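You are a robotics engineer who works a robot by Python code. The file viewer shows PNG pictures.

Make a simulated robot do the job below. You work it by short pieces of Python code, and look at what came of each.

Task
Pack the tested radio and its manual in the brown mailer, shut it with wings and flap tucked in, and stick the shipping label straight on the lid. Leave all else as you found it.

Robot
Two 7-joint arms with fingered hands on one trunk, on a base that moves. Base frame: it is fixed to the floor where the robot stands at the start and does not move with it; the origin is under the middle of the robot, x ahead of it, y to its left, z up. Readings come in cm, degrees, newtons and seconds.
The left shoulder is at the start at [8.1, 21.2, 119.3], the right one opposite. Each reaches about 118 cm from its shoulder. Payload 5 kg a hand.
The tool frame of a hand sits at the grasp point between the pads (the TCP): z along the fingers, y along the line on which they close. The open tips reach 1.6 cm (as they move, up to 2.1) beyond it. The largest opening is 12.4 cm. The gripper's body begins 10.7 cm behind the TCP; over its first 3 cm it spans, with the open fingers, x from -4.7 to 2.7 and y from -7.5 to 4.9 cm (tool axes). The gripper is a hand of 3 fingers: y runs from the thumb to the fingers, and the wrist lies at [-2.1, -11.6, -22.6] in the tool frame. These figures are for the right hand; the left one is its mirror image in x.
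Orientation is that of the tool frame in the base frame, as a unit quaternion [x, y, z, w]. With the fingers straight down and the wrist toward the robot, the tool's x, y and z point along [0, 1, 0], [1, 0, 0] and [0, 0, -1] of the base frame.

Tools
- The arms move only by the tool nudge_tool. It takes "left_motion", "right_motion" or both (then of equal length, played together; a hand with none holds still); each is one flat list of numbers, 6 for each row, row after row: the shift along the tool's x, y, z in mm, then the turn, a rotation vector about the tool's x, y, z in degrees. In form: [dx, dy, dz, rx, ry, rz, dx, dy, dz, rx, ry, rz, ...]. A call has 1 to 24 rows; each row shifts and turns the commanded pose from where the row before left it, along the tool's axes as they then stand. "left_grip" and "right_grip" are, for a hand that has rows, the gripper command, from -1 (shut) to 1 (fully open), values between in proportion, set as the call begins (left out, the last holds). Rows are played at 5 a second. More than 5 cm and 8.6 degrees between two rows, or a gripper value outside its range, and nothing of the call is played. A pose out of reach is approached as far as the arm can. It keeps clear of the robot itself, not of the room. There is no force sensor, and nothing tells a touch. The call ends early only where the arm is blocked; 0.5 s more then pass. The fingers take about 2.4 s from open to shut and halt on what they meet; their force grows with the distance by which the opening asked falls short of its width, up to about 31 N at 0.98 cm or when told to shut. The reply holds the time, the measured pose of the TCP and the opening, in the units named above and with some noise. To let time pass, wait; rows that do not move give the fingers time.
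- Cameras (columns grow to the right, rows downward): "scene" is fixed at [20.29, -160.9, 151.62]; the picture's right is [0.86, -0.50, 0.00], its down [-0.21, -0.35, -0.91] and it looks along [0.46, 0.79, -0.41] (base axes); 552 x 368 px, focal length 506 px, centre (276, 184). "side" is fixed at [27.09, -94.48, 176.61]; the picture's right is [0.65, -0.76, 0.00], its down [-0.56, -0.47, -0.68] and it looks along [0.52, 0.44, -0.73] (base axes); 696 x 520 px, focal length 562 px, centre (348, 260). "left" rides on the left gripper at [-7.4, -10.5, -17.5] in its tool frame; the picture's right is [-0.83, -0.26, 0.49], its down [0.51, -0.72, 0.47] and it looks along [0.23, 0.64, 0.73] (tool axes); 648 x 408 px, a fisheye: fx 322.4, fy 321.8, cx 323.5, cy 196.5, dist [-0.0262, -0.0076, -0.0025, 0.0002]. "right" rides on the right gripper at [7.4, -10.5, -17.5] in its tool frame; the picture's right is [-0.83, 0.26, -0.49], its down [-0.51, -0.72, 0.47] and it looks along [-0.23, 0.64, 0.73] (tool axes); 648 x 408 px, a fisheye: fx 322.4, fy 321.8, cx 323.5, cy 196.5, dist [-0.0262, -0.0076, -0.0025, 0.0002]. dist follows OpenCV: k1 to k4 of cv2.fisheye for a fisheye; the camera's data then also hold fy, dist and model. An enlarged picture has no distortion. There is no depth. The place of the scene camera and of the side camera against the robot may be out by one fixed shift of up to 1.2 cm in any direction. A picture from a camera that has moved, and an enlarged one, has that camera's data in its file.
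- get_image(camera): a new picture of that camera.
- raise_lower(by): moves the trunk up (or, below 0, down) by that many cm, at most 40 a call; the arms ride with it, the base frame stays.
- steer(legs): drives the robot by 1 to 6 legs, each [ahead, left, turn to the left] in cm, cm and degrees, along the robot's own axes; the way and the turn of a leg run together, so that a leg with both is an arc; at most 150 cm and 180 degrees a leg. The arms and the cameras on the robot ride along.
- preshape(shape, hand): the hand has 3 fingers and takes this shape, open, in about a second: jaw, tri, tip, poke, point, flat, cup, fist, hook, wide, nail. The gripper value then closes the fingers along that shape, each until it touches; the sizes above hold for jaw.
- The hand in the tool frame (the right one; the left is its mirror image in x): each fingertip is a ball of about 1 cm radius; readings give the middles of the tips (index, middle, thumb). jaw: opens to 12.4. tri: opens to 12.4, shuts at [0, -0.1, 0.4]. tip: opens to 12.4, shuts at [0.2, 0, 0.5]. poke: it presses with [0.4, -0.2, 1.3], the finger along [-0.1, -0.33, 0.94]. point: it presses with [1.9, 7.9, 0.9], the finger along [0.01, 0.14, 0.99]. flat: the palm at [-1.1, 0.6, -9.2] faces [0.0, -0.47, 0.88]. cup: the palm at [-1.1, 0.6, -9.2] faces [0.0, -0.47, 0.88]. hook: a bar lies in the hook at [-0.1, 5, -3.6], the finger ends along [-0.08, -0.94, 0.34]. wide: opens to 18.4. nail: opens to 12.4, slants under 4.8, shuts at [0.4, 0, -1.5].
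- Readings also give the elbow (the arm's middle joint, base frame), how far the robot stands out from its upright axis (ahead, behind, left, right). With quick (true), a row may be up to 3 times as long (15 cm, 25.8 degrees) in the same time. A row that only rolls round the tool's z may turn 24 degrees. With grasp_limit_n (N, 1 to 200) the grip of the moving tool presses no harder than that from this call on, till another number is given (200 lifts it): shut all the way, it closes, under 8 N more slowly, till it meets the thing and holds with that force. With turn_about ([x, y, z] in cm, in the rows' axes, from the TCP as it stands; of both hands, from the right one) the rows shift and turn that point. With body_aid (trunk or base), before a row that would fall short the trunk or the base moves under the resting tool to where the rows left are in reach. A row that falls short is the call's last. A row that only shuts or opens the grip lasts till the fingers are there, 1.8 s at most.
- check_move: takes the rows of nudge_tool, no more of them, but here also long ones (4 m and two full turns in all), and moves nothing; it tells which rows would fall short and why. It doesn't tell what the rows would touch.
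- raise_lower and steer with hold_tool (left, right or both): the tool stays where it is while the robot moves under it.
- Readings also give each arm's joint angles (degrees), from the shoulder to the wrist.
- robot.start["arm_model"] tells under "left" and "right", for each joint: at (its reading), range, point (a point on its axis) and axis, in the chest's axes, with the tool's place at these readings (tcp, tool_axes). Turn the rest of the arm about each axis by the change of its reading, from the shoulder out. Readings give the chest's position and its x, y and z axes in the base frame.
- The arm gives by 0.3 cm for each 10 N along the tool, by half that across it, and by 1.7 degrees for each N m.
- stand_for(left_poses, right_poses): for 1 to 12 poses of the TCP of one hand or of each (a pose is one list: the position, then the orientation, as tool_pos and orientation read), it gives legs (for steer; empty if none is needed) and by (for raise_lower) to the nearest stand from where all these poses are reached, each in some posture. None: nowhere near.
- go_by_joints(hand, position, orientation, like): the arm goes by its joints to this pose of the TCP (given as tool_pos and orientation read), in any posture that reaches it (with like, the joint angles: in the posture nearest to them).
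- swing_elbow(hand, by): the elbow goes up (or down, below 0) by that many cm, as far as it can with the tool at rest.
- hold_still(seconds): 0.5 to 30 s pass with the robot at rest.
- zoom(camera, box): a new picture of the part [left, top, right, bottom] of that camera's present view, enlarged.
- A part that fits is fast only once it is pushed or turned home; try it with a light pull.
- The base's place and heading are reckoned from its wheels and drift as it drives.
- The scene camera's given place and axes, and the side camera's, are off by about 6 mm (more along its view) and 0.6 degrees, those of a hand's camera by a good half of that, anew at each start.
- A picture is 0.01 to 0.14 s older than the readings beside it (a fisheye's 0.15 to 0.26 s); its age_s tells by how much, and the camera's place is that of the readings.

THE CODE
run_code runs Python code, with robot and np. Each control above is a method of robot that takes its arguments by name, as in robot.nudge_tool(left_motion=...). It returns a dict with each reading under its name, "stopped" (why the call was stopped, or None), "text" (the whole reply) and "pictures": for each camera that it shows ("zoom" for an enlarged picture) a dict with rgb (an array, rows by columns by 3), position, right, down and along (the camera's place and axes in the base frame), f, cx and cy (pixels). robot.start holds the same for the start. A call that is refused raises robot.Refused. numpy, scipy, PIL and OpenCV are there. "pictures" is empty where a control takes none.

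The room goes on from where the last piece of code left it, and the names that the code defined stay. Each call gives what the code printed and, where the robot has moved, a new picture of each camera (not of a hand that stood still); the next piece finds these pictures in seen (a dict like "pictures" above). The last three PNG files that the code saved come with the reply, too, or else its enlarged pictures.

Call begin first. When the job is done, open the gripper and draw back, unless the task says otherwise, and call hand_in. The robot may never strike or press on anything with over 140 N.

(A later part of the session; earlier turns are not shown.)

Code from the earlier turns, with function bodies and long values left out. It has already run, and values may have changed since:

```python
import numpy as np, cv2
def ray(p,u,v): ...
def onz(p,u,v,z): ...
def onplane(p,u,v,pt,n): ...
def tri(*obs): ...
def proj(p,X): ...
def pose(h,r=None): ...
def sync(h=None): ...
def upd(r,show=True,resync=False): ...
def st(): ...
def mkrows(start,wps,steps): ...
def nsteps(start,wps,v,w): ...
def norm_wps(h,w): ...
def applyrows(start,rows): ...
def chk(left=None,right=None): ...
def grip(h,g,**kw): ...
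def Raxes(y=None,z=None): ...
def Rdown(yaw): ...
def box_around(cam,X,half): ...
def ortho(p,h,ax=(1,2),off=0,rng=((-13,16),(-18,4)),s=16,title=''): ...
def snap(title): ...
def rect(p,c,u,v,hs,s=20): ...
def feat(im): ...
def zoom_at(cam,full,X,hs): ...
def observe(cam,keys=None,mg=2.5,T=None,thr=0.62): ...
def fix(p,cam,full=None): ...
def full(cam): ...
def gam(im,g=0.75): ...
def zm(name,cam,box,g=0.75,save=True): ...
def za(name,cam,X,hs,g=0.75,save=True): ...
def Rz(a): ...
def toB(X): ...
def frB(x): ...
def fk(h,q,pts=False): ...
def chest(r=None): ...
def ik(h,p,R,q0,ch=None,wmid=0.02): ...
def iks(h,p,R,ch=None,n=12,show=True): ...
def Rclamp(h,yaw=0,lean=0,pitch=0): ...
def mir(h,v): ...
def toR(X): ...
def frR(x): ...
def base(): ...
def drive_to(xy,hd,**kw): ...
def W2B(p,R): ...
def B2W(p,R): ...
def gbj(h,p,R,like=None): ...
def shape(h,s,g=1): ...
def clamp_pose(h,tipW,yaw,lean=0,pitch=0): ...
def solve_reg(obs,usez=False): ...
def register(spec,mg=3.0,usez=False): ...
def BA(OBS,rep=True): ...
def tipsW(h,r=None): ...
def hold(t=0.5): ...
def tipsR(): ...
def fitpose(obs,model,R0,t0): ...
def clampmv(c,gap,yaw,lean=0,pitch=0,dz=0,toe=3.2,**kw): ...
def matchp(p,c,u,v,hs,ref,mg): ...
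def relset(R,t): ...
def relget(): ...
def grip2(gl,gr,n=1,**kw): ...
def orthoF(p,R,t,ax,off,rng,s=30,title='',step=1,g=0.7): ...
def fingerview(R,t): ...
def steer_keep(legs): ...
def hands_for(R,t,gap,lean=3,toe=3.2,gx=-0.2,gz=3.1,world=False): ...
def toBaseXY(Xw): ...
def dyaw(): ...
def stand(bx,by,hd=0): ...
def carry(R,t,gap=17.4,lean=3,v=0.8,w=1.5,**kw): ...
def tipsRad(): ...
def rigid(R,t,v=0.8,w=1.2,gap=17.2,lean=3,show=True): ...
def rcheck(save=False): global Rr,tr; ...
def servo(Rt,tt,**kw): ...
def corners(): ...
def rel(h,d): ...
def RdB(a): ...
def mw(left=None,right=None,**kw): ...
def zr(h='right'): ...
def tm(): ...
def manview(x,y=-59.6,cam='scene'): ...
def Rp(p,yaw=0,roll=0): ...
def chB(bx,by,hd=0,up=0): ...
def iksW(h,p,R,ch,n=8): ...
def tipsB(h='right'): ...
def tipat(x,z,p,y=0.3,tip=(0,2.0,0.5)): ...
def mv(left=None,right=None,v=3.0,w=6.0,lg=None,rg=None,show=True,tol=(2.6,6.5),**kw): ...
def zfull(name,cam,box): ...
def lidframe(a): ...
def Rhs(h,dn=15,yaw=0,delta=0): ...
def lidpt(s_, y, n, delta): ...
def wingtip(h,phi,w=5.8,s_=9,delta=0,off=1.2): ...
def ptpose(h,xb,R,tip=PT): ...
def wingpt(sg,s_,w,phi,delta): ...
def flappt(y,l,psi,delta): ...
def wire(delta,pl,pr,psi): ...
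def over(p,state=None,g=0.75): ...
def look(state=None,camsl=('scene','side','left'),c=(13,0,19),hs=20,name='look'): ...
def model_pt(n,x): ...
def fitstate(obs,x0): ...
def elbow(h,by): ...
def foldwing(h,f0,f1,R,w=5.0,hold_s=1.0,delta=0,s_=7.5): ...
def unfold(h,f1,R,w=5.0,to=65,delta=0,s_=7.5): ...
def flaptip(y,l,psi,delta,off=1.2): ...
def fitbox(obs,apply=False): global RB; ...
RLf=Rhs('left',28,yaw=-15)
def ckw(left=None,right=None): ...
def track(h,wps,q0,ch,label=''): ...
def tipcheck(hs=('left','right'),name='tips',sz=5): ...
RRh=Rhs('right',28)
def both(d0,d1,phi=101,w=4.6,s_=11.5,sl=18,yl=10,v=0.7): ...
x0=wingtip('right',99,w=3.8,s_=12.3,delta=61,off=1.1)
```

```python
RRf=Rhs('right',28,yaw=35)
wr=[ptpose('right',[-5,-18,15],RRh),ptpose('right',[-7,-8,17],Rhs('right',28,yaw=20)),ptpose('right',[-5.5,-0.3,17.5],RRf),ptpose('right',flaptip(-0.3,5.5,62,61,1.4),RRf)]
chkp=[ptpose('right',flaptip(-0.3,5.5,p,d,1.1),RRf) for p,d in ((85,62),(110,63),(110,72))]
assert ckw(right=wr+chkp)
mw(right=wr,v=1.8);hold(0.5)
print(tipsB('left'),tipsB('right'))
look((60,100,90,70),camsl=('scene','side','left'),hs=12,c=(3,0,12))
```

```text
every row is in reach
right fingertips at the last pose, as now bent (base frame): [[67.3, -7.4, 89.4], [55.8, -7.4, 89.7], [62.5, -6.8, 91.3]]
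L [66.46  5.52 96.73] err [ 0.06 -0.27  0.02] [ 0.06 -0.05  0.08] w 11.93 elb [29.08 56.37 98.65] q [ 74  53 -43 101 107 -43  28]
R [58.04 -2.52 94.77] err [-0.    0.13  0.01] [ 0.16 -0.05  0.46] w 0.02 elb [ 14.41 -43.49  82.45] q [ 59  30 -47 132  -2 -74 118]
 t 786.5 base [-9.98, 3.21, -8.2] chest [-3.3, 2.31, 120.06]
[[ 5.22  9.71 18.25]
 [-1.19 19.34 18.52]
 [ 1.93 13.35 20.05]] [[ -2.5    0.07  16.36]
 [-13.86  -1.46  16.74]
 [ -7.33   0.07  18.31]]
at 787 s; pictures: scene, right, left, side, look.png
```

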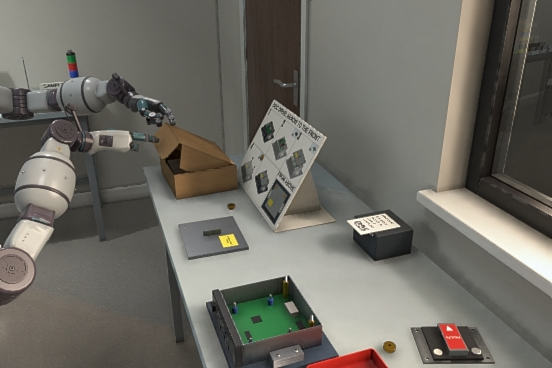

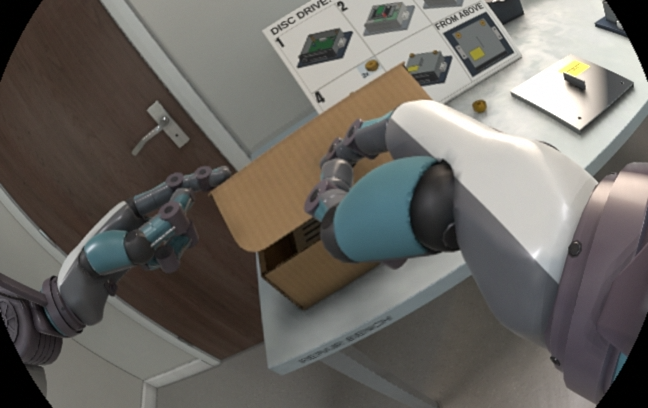

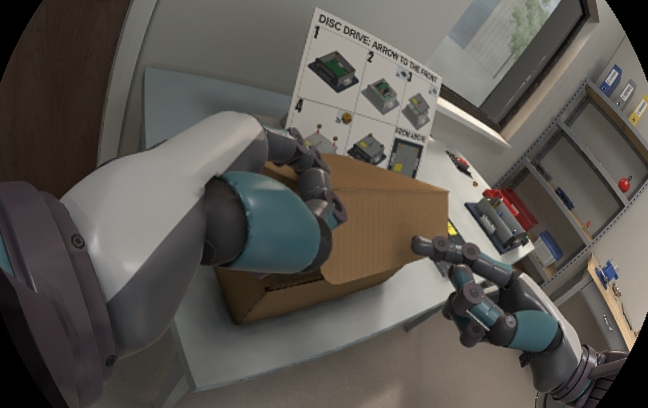

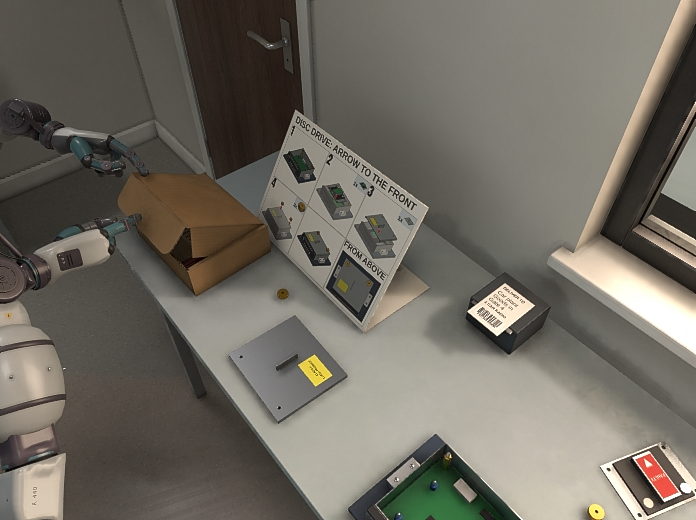

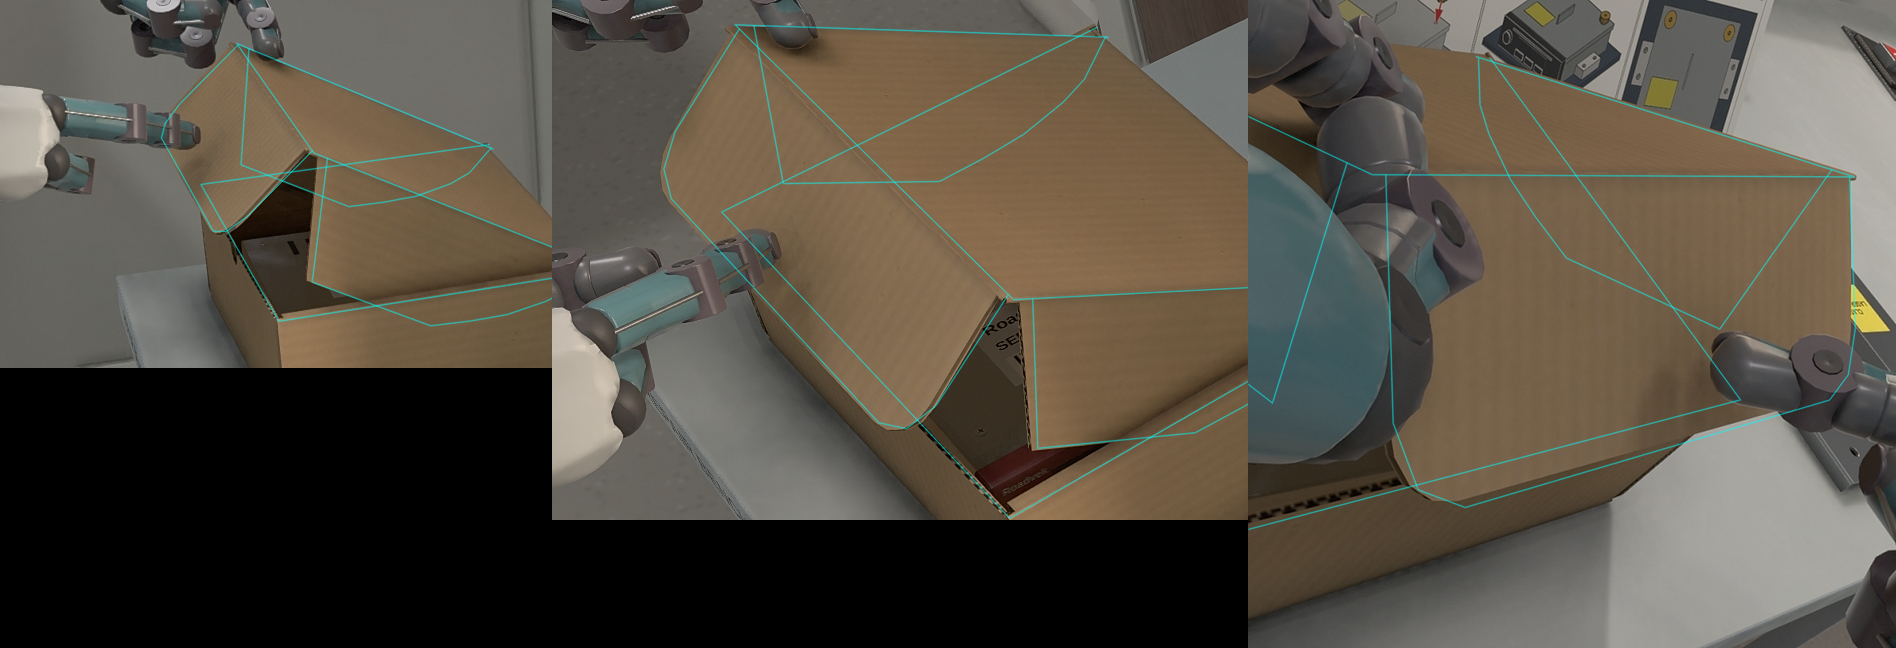

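```python
mw(right=[ptpose('right',flaptip(-0.3,5.5,p,60,1.15),RRf) for p in (70,80,90)],v=0.35,show=False);hold(0.5)
look((60,100,90,88),camsl=('scene','side','left'),hs=12,c=(3,0,12),name='lookA')
mw(right=[ptpose('right',flaptip(-0.3,5.5,p,60,1.15),RRf) for p in (98,106)],v=0.3);hold(0.5)
print(tipsB('left'),tipsB('right'))
look((60,100,90,103),camsl=('scene','side','left'),hs=12,c=(3,0,12))
```

```text
L [66.44  5.58 96.77] err [ 0.04 -0.21  0.06] [ 0.06 -0.05  0.08] w 0.02 elb [29.22 56.44 98.87] q [ 74  53 -43 101 107 -44  28]
R [61.02 -2.76 92.07] err [-0.1   0.28  0.24] [-0.02 -0.45  0.08] w 0.0 elb [ 13.96 -42.82  82.26] q [ 58  29 -47 127  -3 -69 118]
 t 791.2 base [-9.98, 3.2, -8.2] chest [-3.45, 2.46, 120.07]
[[ 5.13  9.88 18.25]
 [-1.22 19.39 18.55]
 [ 1.9  13.41 20.08]] [[  0.39   0.05  13.58]
 [-10.91  -1.38  13.89]
 [ -4.38   0.11  15.5 ]]
at 792 s; pictures: scene, right, left, side, lookA.png, look.png
```

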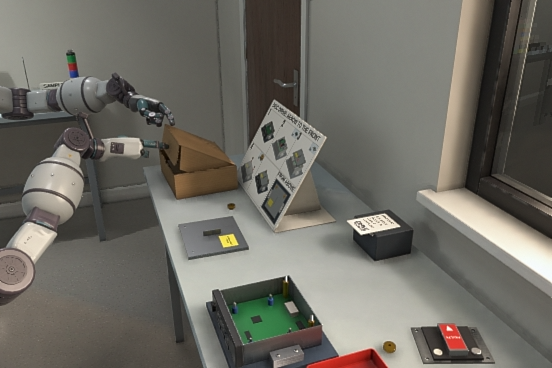

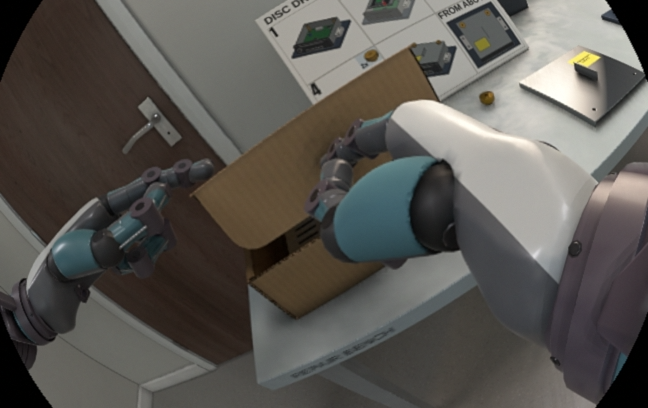

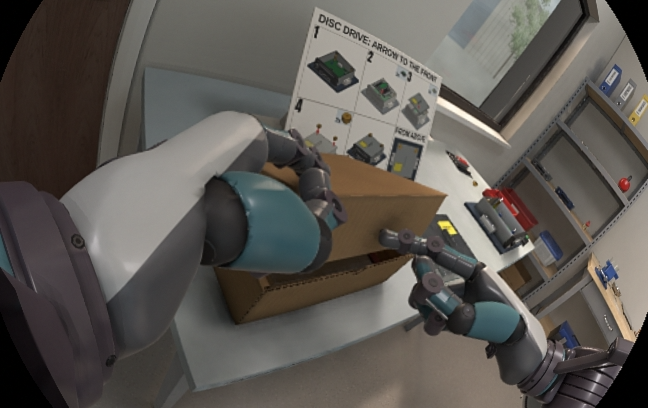

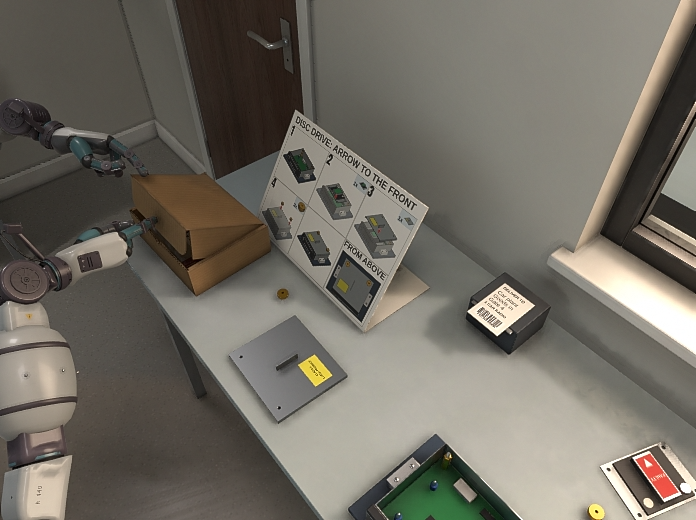

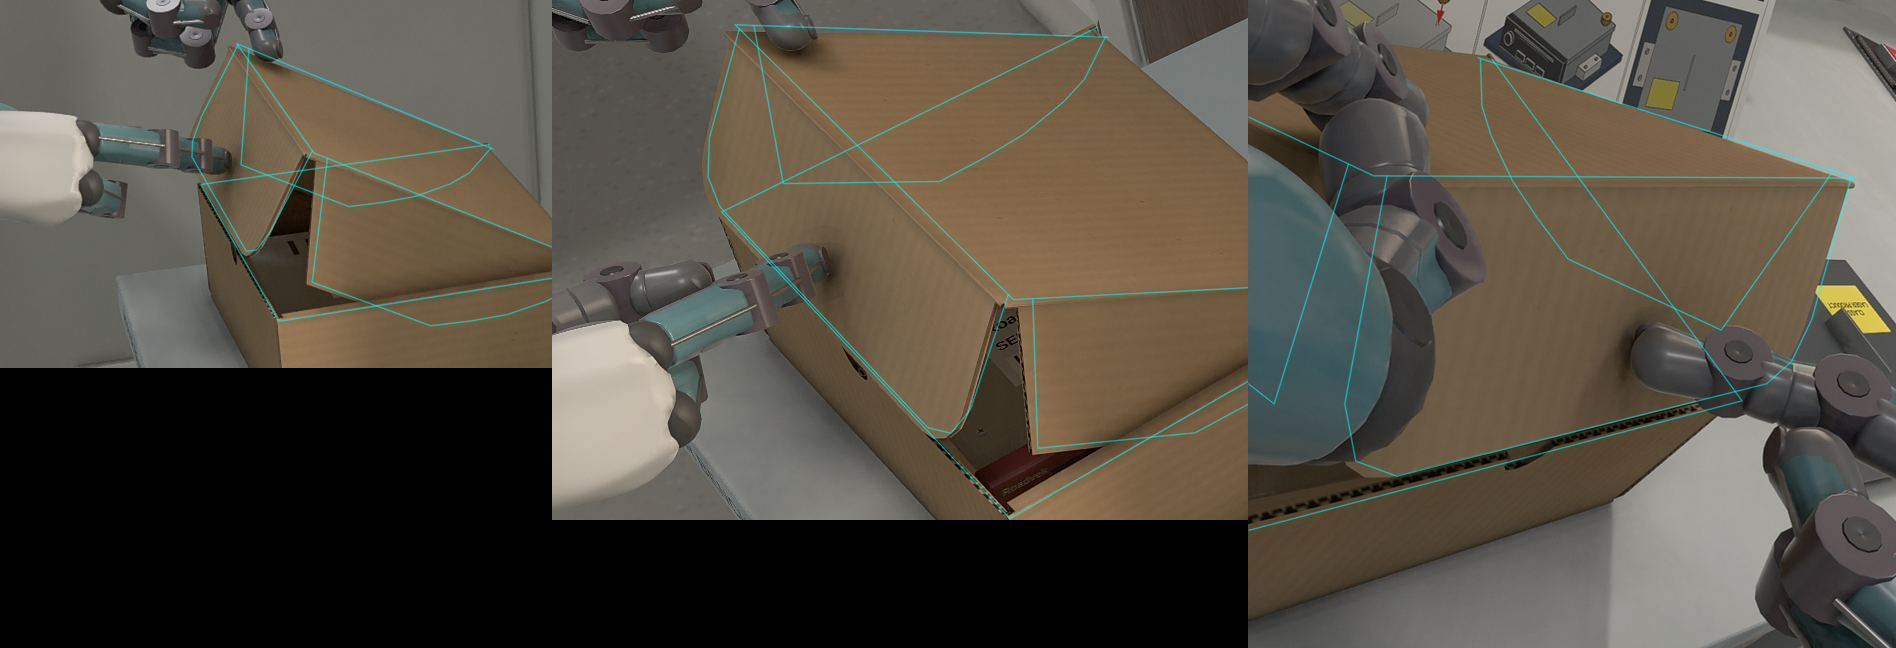

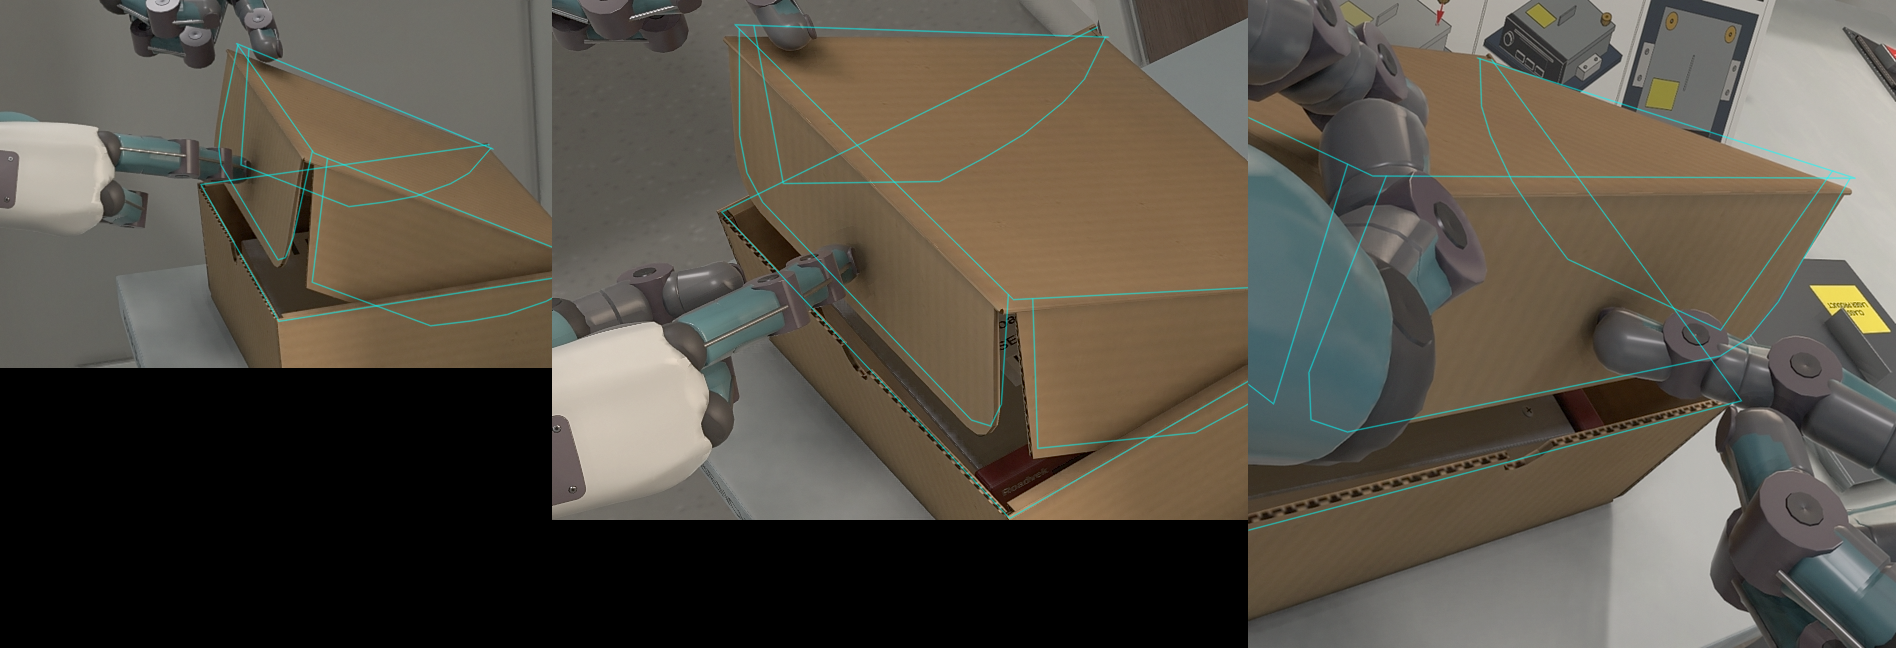

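```python
def tuck(d0,d1,psi,l=5.5,v=0.3,sl=18,yl=10):
    ds=np.linspace(d0,d1,max(2,int(np.ceil(abs(d1-d0)/2))+1))[1:]
    L=[ptpose('left',lidpt(sl,yl,1.2,d+1),RLf) for d in ds];R_=[ptpose('right',flaptip(-0.3,l,psi,d,1.15),RRf) for d in ds]
    mw(left=L,right=R_,v=v)
tuck(60,64.5,107.5);hold(0.5)
print(tipsB('left'),tipsB('right'))
za('k1','scene',frB([1,-9,9]),5);za('k2','side',frB([1,-8,9]),6);za('k3','left',frB([1,2,9]),8)
```

```text
L [65.55  5.68 95.75] err [-0.14 -0.2   0.26] [ 0.06 -0.05  0.08] w 0.02 elb [28.61 56.77 98.5 ] q [ 73  54 -43 102 107 -43  28]
R [60.79 -2.81 90.49] err [-0.14  0.21  0.28] [ 0.13 -0.56  0.15] w 11.91 elb [ 13.46 -42.77  81.68] q [ 57  30 -47 126  -5 -67 119]
 t 793.1 base [-9.98, 3.2, -8.2] chest [-3.41, 2.4, 120.16]
[[ 4.25  9.88 17.21]
 [-2.11 19.39 17.51]
 [ 1.02 13.41 19.04]] [[  0.16  -0.04  11.97]
 [-11.14  -1.46  12.28]
 [ -4.62   0.03  13.91]]
at 794 s; pictures: scene, right, left, side, k1.png, k2.png, k3.png
```

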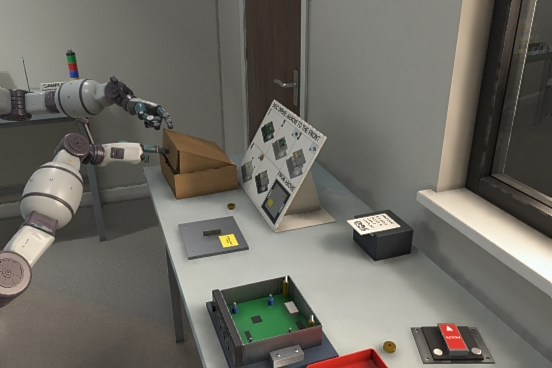

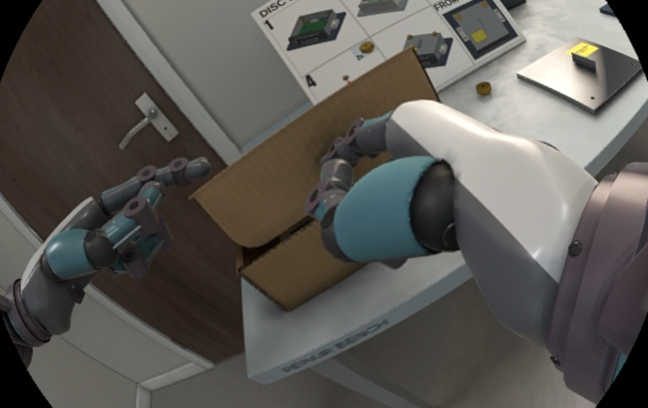

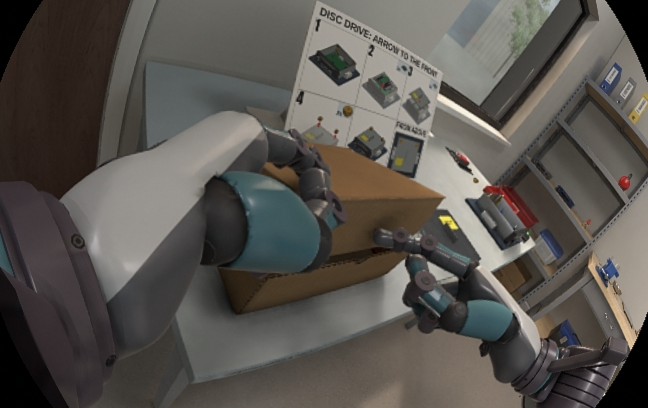

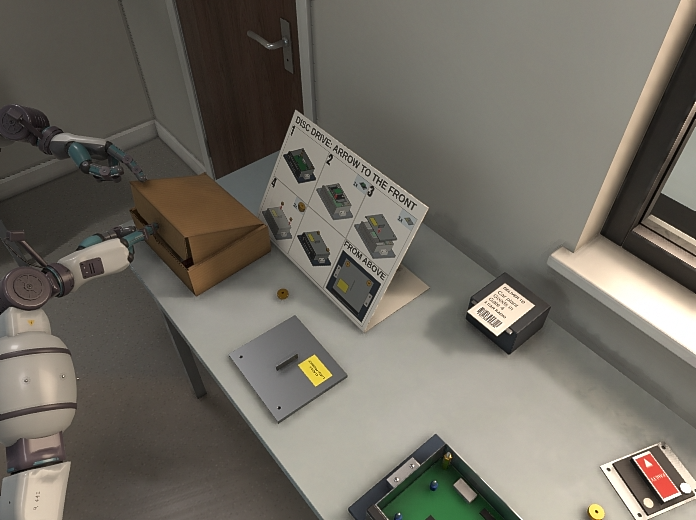

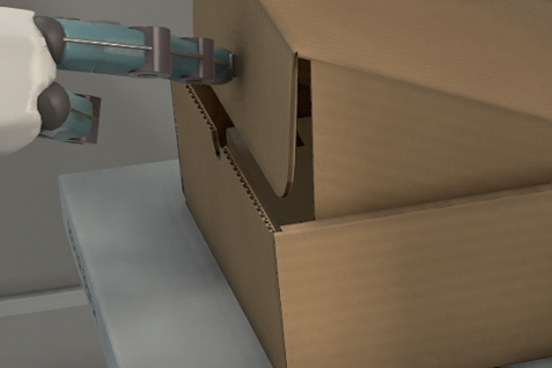

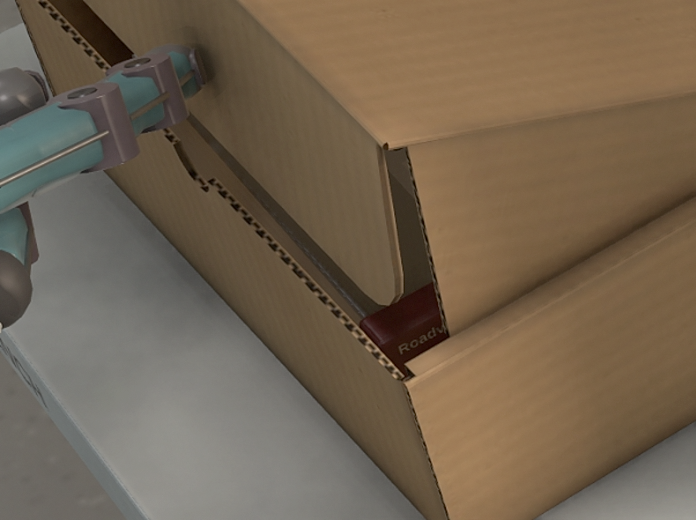

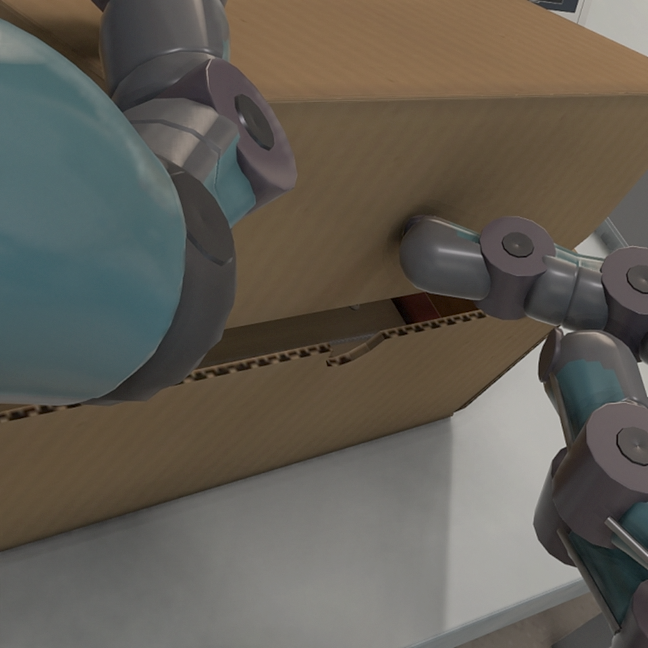

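```python
X,e=tri((k1,281,198),(k2,386,305));print('flap corner',toB(X),e)
Xw,e=tri((k1,275,233),(k2,405,380));print('wall corner',toB(Xw),e)
if toB(X)[0]-toB(Xw)[0]>0.65:
    tuck(64.5,72,107.5,l=5.2);hold(0.5)
    print(tipsB('left'),tipsB('right'))
    za('k1','scene',frB([1,-9,9]),5);za('k2','side',frB([1,-8,9]),6);za('k3','left',frB([1,2,9]),8)
```

```text
flap corner [  0.78 -10.2    8.98] [0.08 0.08]
wall corner [ -0.12 -12.65   8.34] [0.02 0.02]
L [64.85  5.76 93.48] err [ 0.14 -0.25  0.14] [ 0.06 -0.05  0.08] w 0.02 elb [27.61 56.95 97.24] q [ 70  54 -43 102 107 -41  26]
R [60.71 -2.92 88.16] err [0.03 0.07 0.27] [ 0.12 -0.45  0.32] w 11.91 elb [ 11.72 -42.82  81.39] q [ 55  30 -48 125  -7 -64 120]
 t 796.2 base [-9.98, 3.21, -8.2] chest [-3.4, 2.41, 120.19]
[[ 3.54  9.87 14.96]
 [-2.81 19.38 15.26]
 [ 0.31 13.4  16.79]] [[  0.2   -0.2    9.68]
 [-11.19  -1.6    9.97]
 [ -4.66  -0.09  11.58]]
at 797 s; pictures: scene, right, left, side, k1.png, k2.png, k3.png
```

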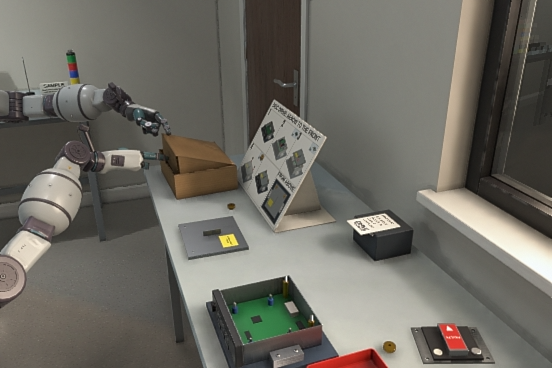

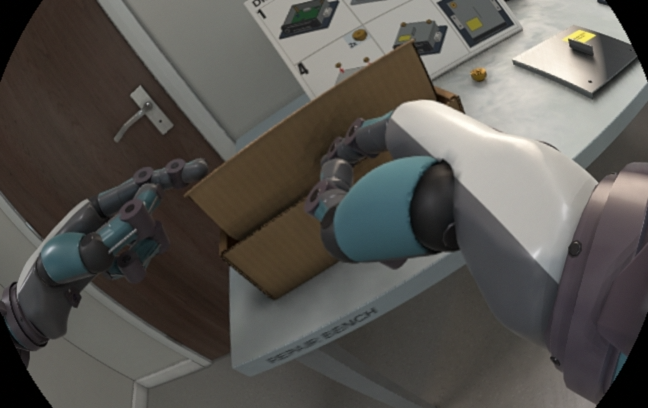

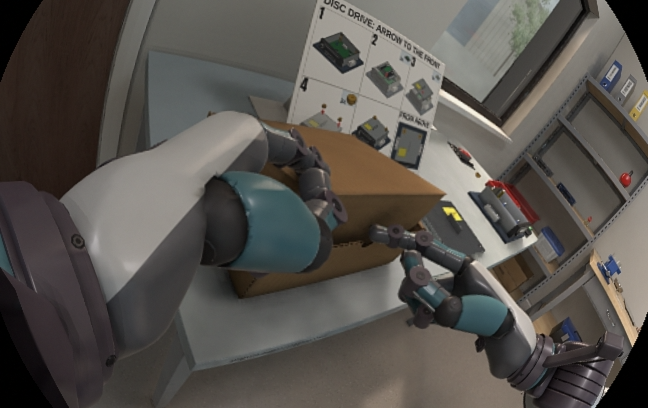

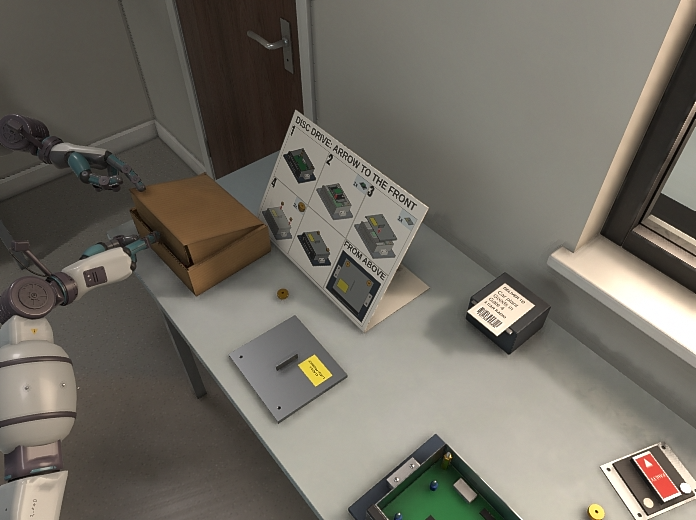

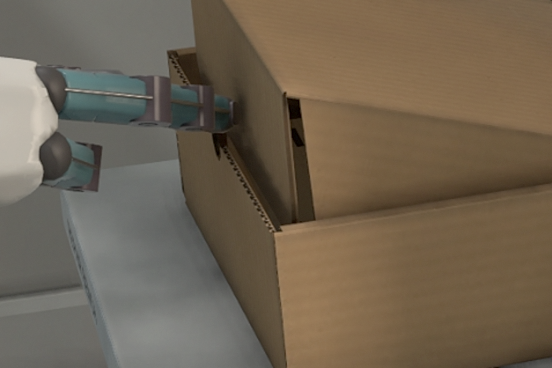

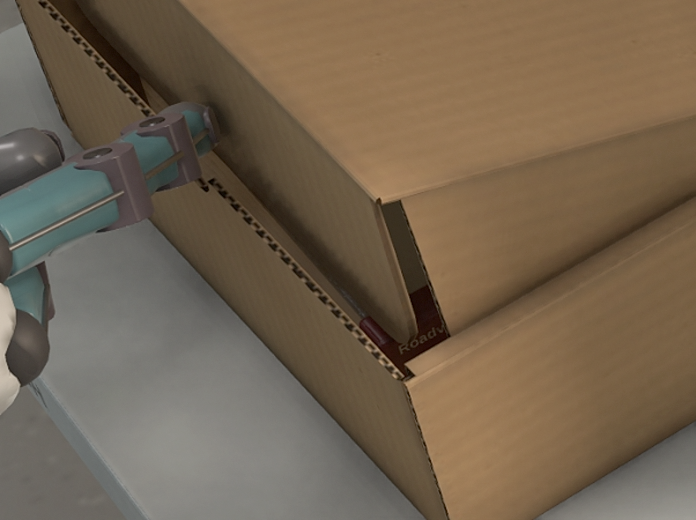

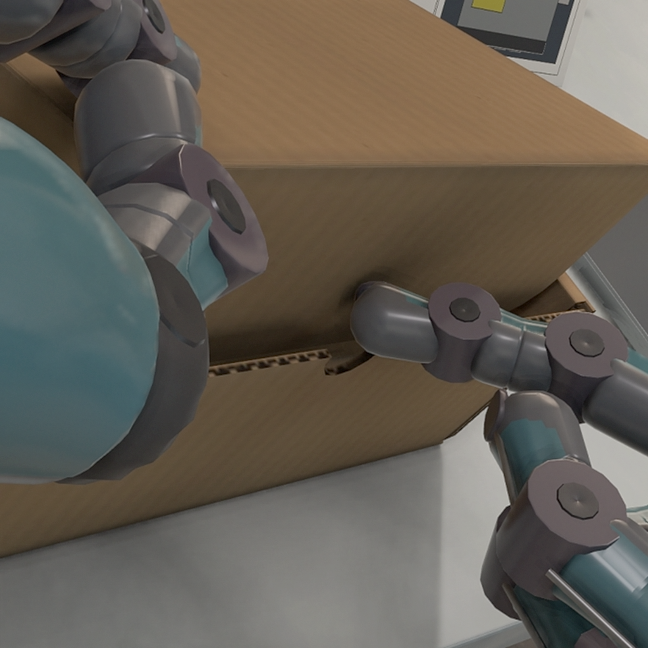

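```python
x0=flaptip(-0.3,5.2,107.5,72,1.15)
mw(right=[ptpose('right',x0+[-1.5,0,0.3],RRf)],v=0.25,show=False)
mw(right=[ptpose('right',x0+[-5,-2,4],RRf)],v=1.2,show=False)
RLg=Rhs('left',45,yaw=-10)
wl=[ptpose('left',lidpt(18,10,1.2,76),Rhs('left',34,yaw=-13)),ptpose('left',lidpt(18,10,1.2,80),Rhs('left',40,yaw=-11)),ptpose('left',lidpt(18,10,1.2,84),RLg)]
assert ckw(left=wl+[ptpose('left',lidpt(18,10,1.2,91),RLg)])
mw(left=wl,v=0.3,w=1.5);hold(0.5)
print(tipsB('left'),tipsB('right'))
look((83,100,90,95),camsl=('scene','side','right'),hs=13,c=(7,0,8))
```

```text
every row is in reach
left fingertips at the last pose, as now bent (base frame): [[70.5, 2.1, 89.6], [64.3, 11.6, 92.1], [67.2, 5.2, 92.1]]
L [63.61  5.75 90.43] err [-0.02 -0.16  0.09] [-0.07 -0.02  0.25] w 0.02 elb [ 28.08  58.69 101.05] q [ 76  58 -52 111  79 -41  47]
R [55.67 -4.24 92.08] err [0.2  0.09 0.19] [ 0.11 -0.18  0.38] w 0.0 elb [ 10.44 -45.25  82.13] q [ 54  33 -46 134  -4 -71 120]
 t 803.3 base [-9.98, 3.21, -8.2] chest [-3.34, 2.37, 120.15]
[[ 2.38  9.85 11.59]
 [-4.81 18.41 14.06]
 [-1.2  12.51 14.08]] [[ -4.62  -2.13  13.58]
 [-16.    -3.54  13.92]
 [ -9.48  -2.02  15.51]]
at 804 s; pictures: scene, right, left, side, look.png
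```

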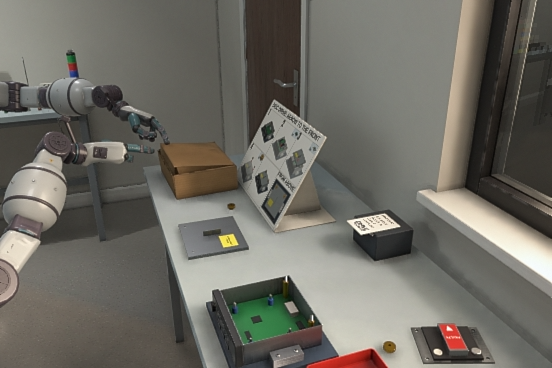

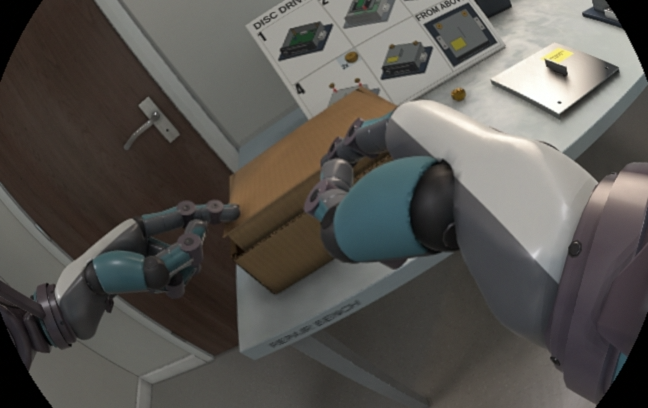

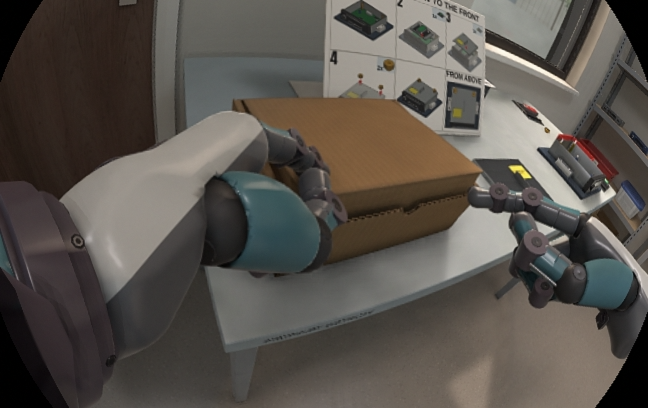

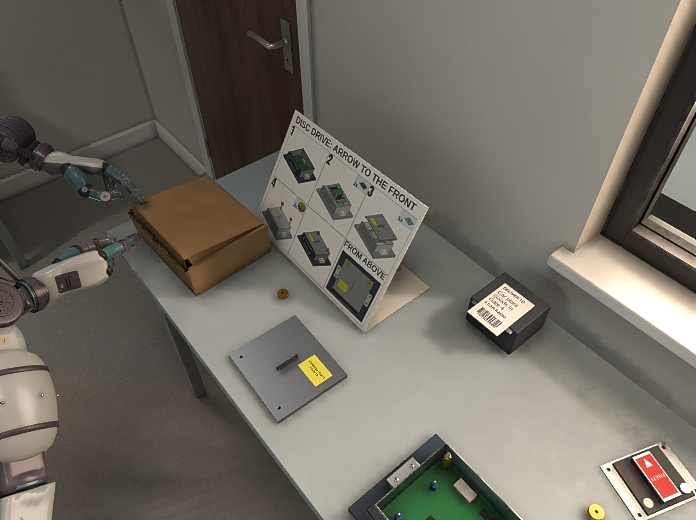

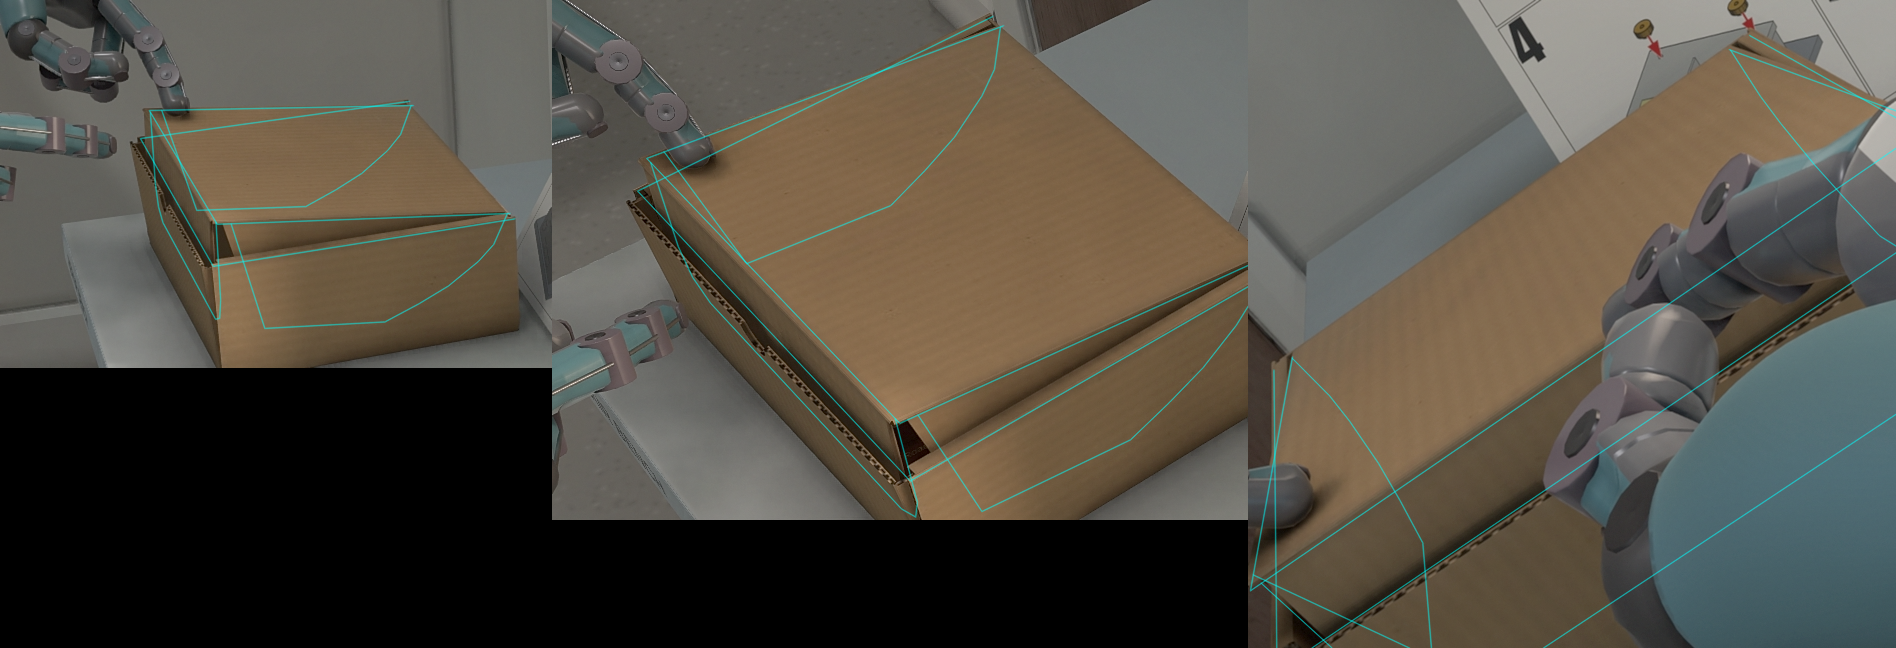

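```python
for d in (87,89,90.5):
    mw(left=[ptpose('left',lidpt(18,10,1.2,d),RLg)],v=0.3);print(tipsB('left')[0])
hold(0.5)
look(None,camsl=('scene','side','right'),hs=13,c=(7,0,8))
```

```text
L [63.51  5.76 89.45] err [ 0.02 -0.17  0.05] [-0.07 -0.02  0.25] w 0.02 elb [ 27.8   58.67 101.05] q [ 76  58 -52 111  79 -40  47]
R [55.68 -4.23 92.08] err [0.21 0.1  0.19] [ 0.11 -0.18  0.38] w 0.0 elb [ 10.44 -45.25  82.13] q [ 54  33 -46 134  -4 -71 120]
 t 804.9 base [-9.98, 3.21, -8.2] chest [-3.32, 2.38, 120.14]
[ 2.28  9.84 10.63]
L [63.43  5.65 88.88] err [ 0.   -0.28  0.1 ] [-0.07 -0.02  0.25] w 11.88 elb [ 27.88  58.39 100.46] q [ 75  58 -52 110  78 -40  46]
R [55.67 -4.23 92.08] err [0.2  0.1  0.19] [ 0.11 -0.18  0.38] w 0.0 elb [ 10.44 -45.25  82.13] q [ 54  33 -46 134  -4 -71 120]
 t 806.0 base [-9.98, 3.21, -8.2] chest [-3.33, 2.38, 120.15]
[2.35 9.8  9.97]
L [63.49  5.68 88.4 ] err [ 0.09 -0.26  0.09] [-0.07 -0.02  0.25] w 0.01 elb [ 27.2   58.5  100.56] q [ 75  58 -52 110  78 -40  46]
R [55.68 -4.22 92.08] err [0.21 0.11 0.19] [ 0.11 -0.18  0.38] w 0.0 elb [ 10.44 -45.25  82.13] q [ 54  33 -46 134  -4 -71 120]
 t 806.8 base [-9.98, 3.21, -8.2] chest [-3.32, 2.38, 120.14]
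[2.43 9.65 9.49]
at 807 s; pictures: scene, left, side, look.png
```

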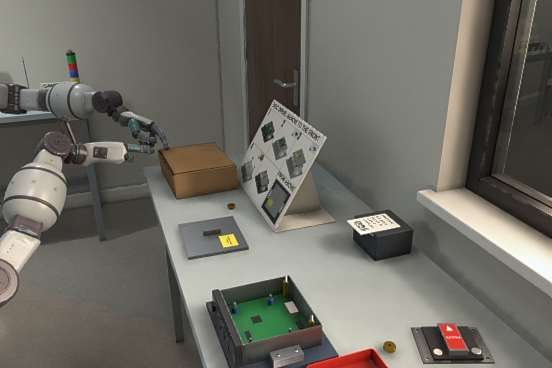

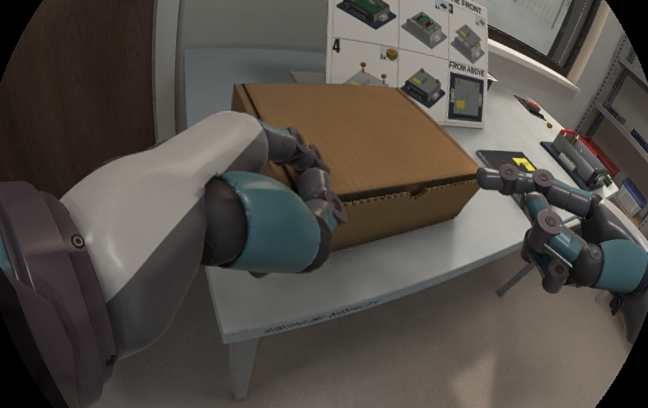

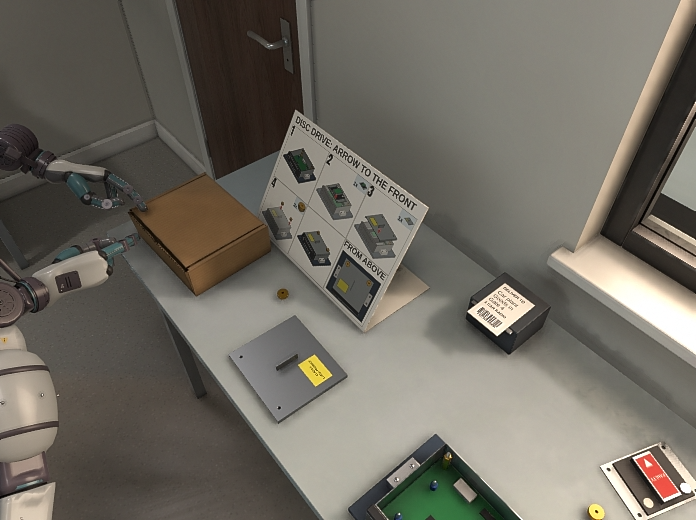

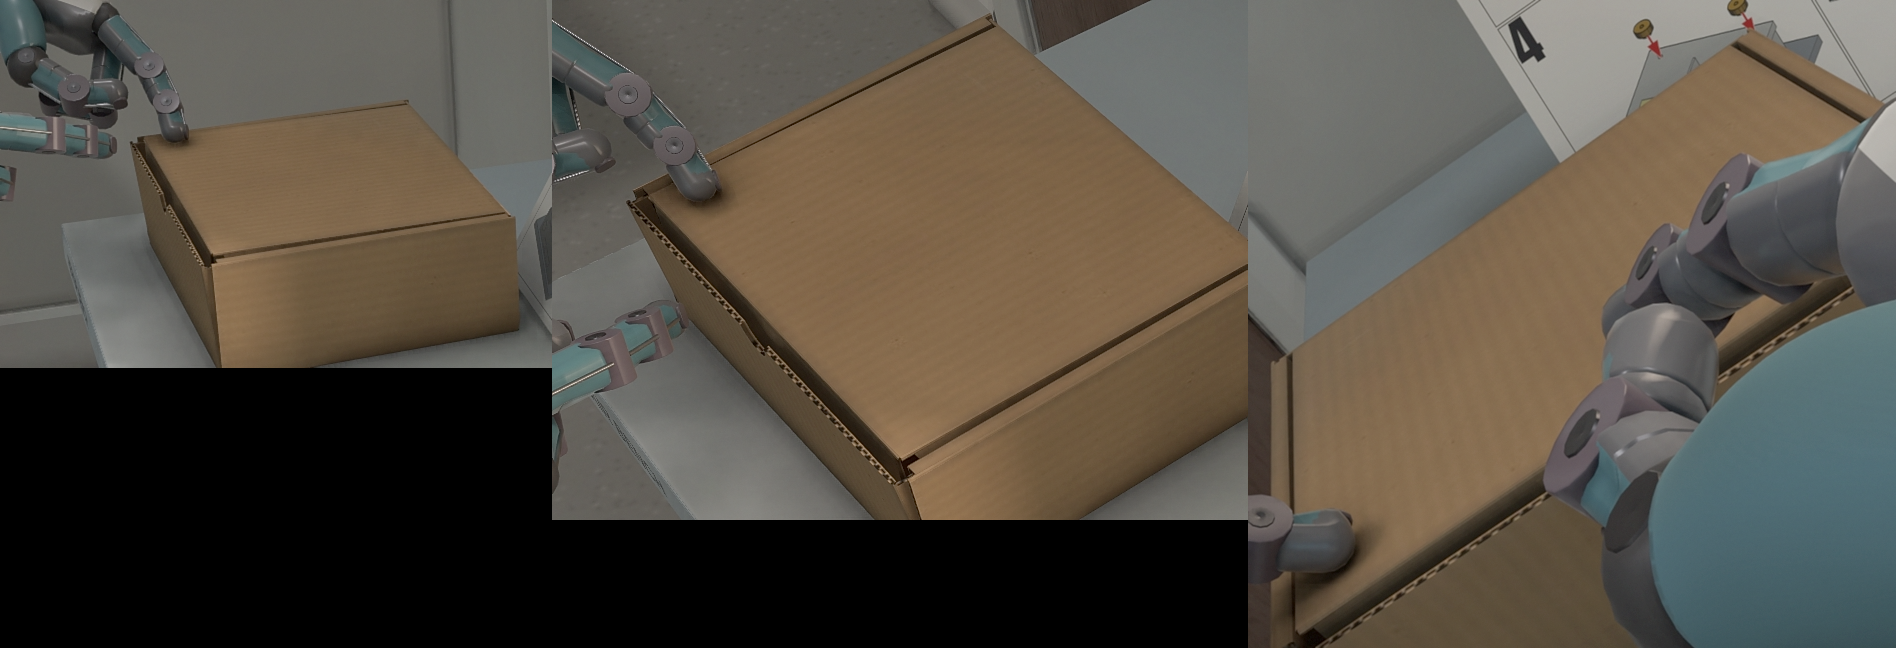

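```python
for d in (91.7,92.8):
    mw(left=[ptpose('left',lidpt(18,10,1.2,d),RLg)],v=0.2);print(tipsB('left')[0])
hold(1.0)
look(None,camsl=('scene','side','right'),hs=13,c=(7,0,8),name='lookA')
mw(left=[ptpose('left',[2.3,10,10.5],RLg)],v=0.25,show=False)
mw(left=[ptpose('left',[2.3,11,14],RLg)],v=1);hold(3)
look(None,camsl=('scene','side','right'),hs=13,c=(7,0,8))
```

```text
L [63.45  5.81 88.19] err [ 0.07 -0.13  0.26] [-0.15 -0.08  0.29] w 0.0 elb [ 27.76  58.34 100.63] q [ 74  58 -52 110  78 -40  46]
R [55.68 -4.23 92.08] err [0.21 0.1  0.19] [ 0.11 -0.18  0.38] w 0.0 elb [ 10.44 -45.25  82.13] q [ 54  33 -46 134  -4 -71 120]
 t 808.0 base [-9.98, 3.21, -8.2] chest [-3.33, 2.38, 120.15]
[2.38 9.78 9.29]
L [63.49  5.72 87.7 ] err [ 0.12 -0.22  0.12] [-0.15 -0.08  0.29] w 0.0 elb [ 27.53  58.51 100.33] q [ 74  58 -52 110  78 -39  46]
R [55.67 -4.24 92.08] err [0.2  0.09 0.19] [ 0.11 -0.18  0.38] w 0.0 elb [ 10.44 -45.25  82.13] q [ 54  33 -46 134  -4 -71 120]
 t 808.9 base [-9.98, 3.2, -8.2] chest [-3.33, 2.37, 120.15]
[2.43 9.69 8.8 ]
L [63.54  7.04 93.04] err [0.01 0.11 0.08] [0.02 0.05 0.22] w 0.0 elb [ 27.79  59.51 102.45] q [ 77  59 -50 112  81 -44  47]
R [55.67 -4.22 92.09] err [0.2  0.11 0.2 ] [ 0.26 -0.28  0.45] w 0.0 elb [ 10.44 -45.25  82.13] q [ 54  33 -46 134  -4 -71 120]
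 t 813.0 base [-9.98, 3.21, -8.2] chest [-3.34, 2.38, 120.15]
at 816 s; pictures: scene, left, side, lookA.png, look.png
```

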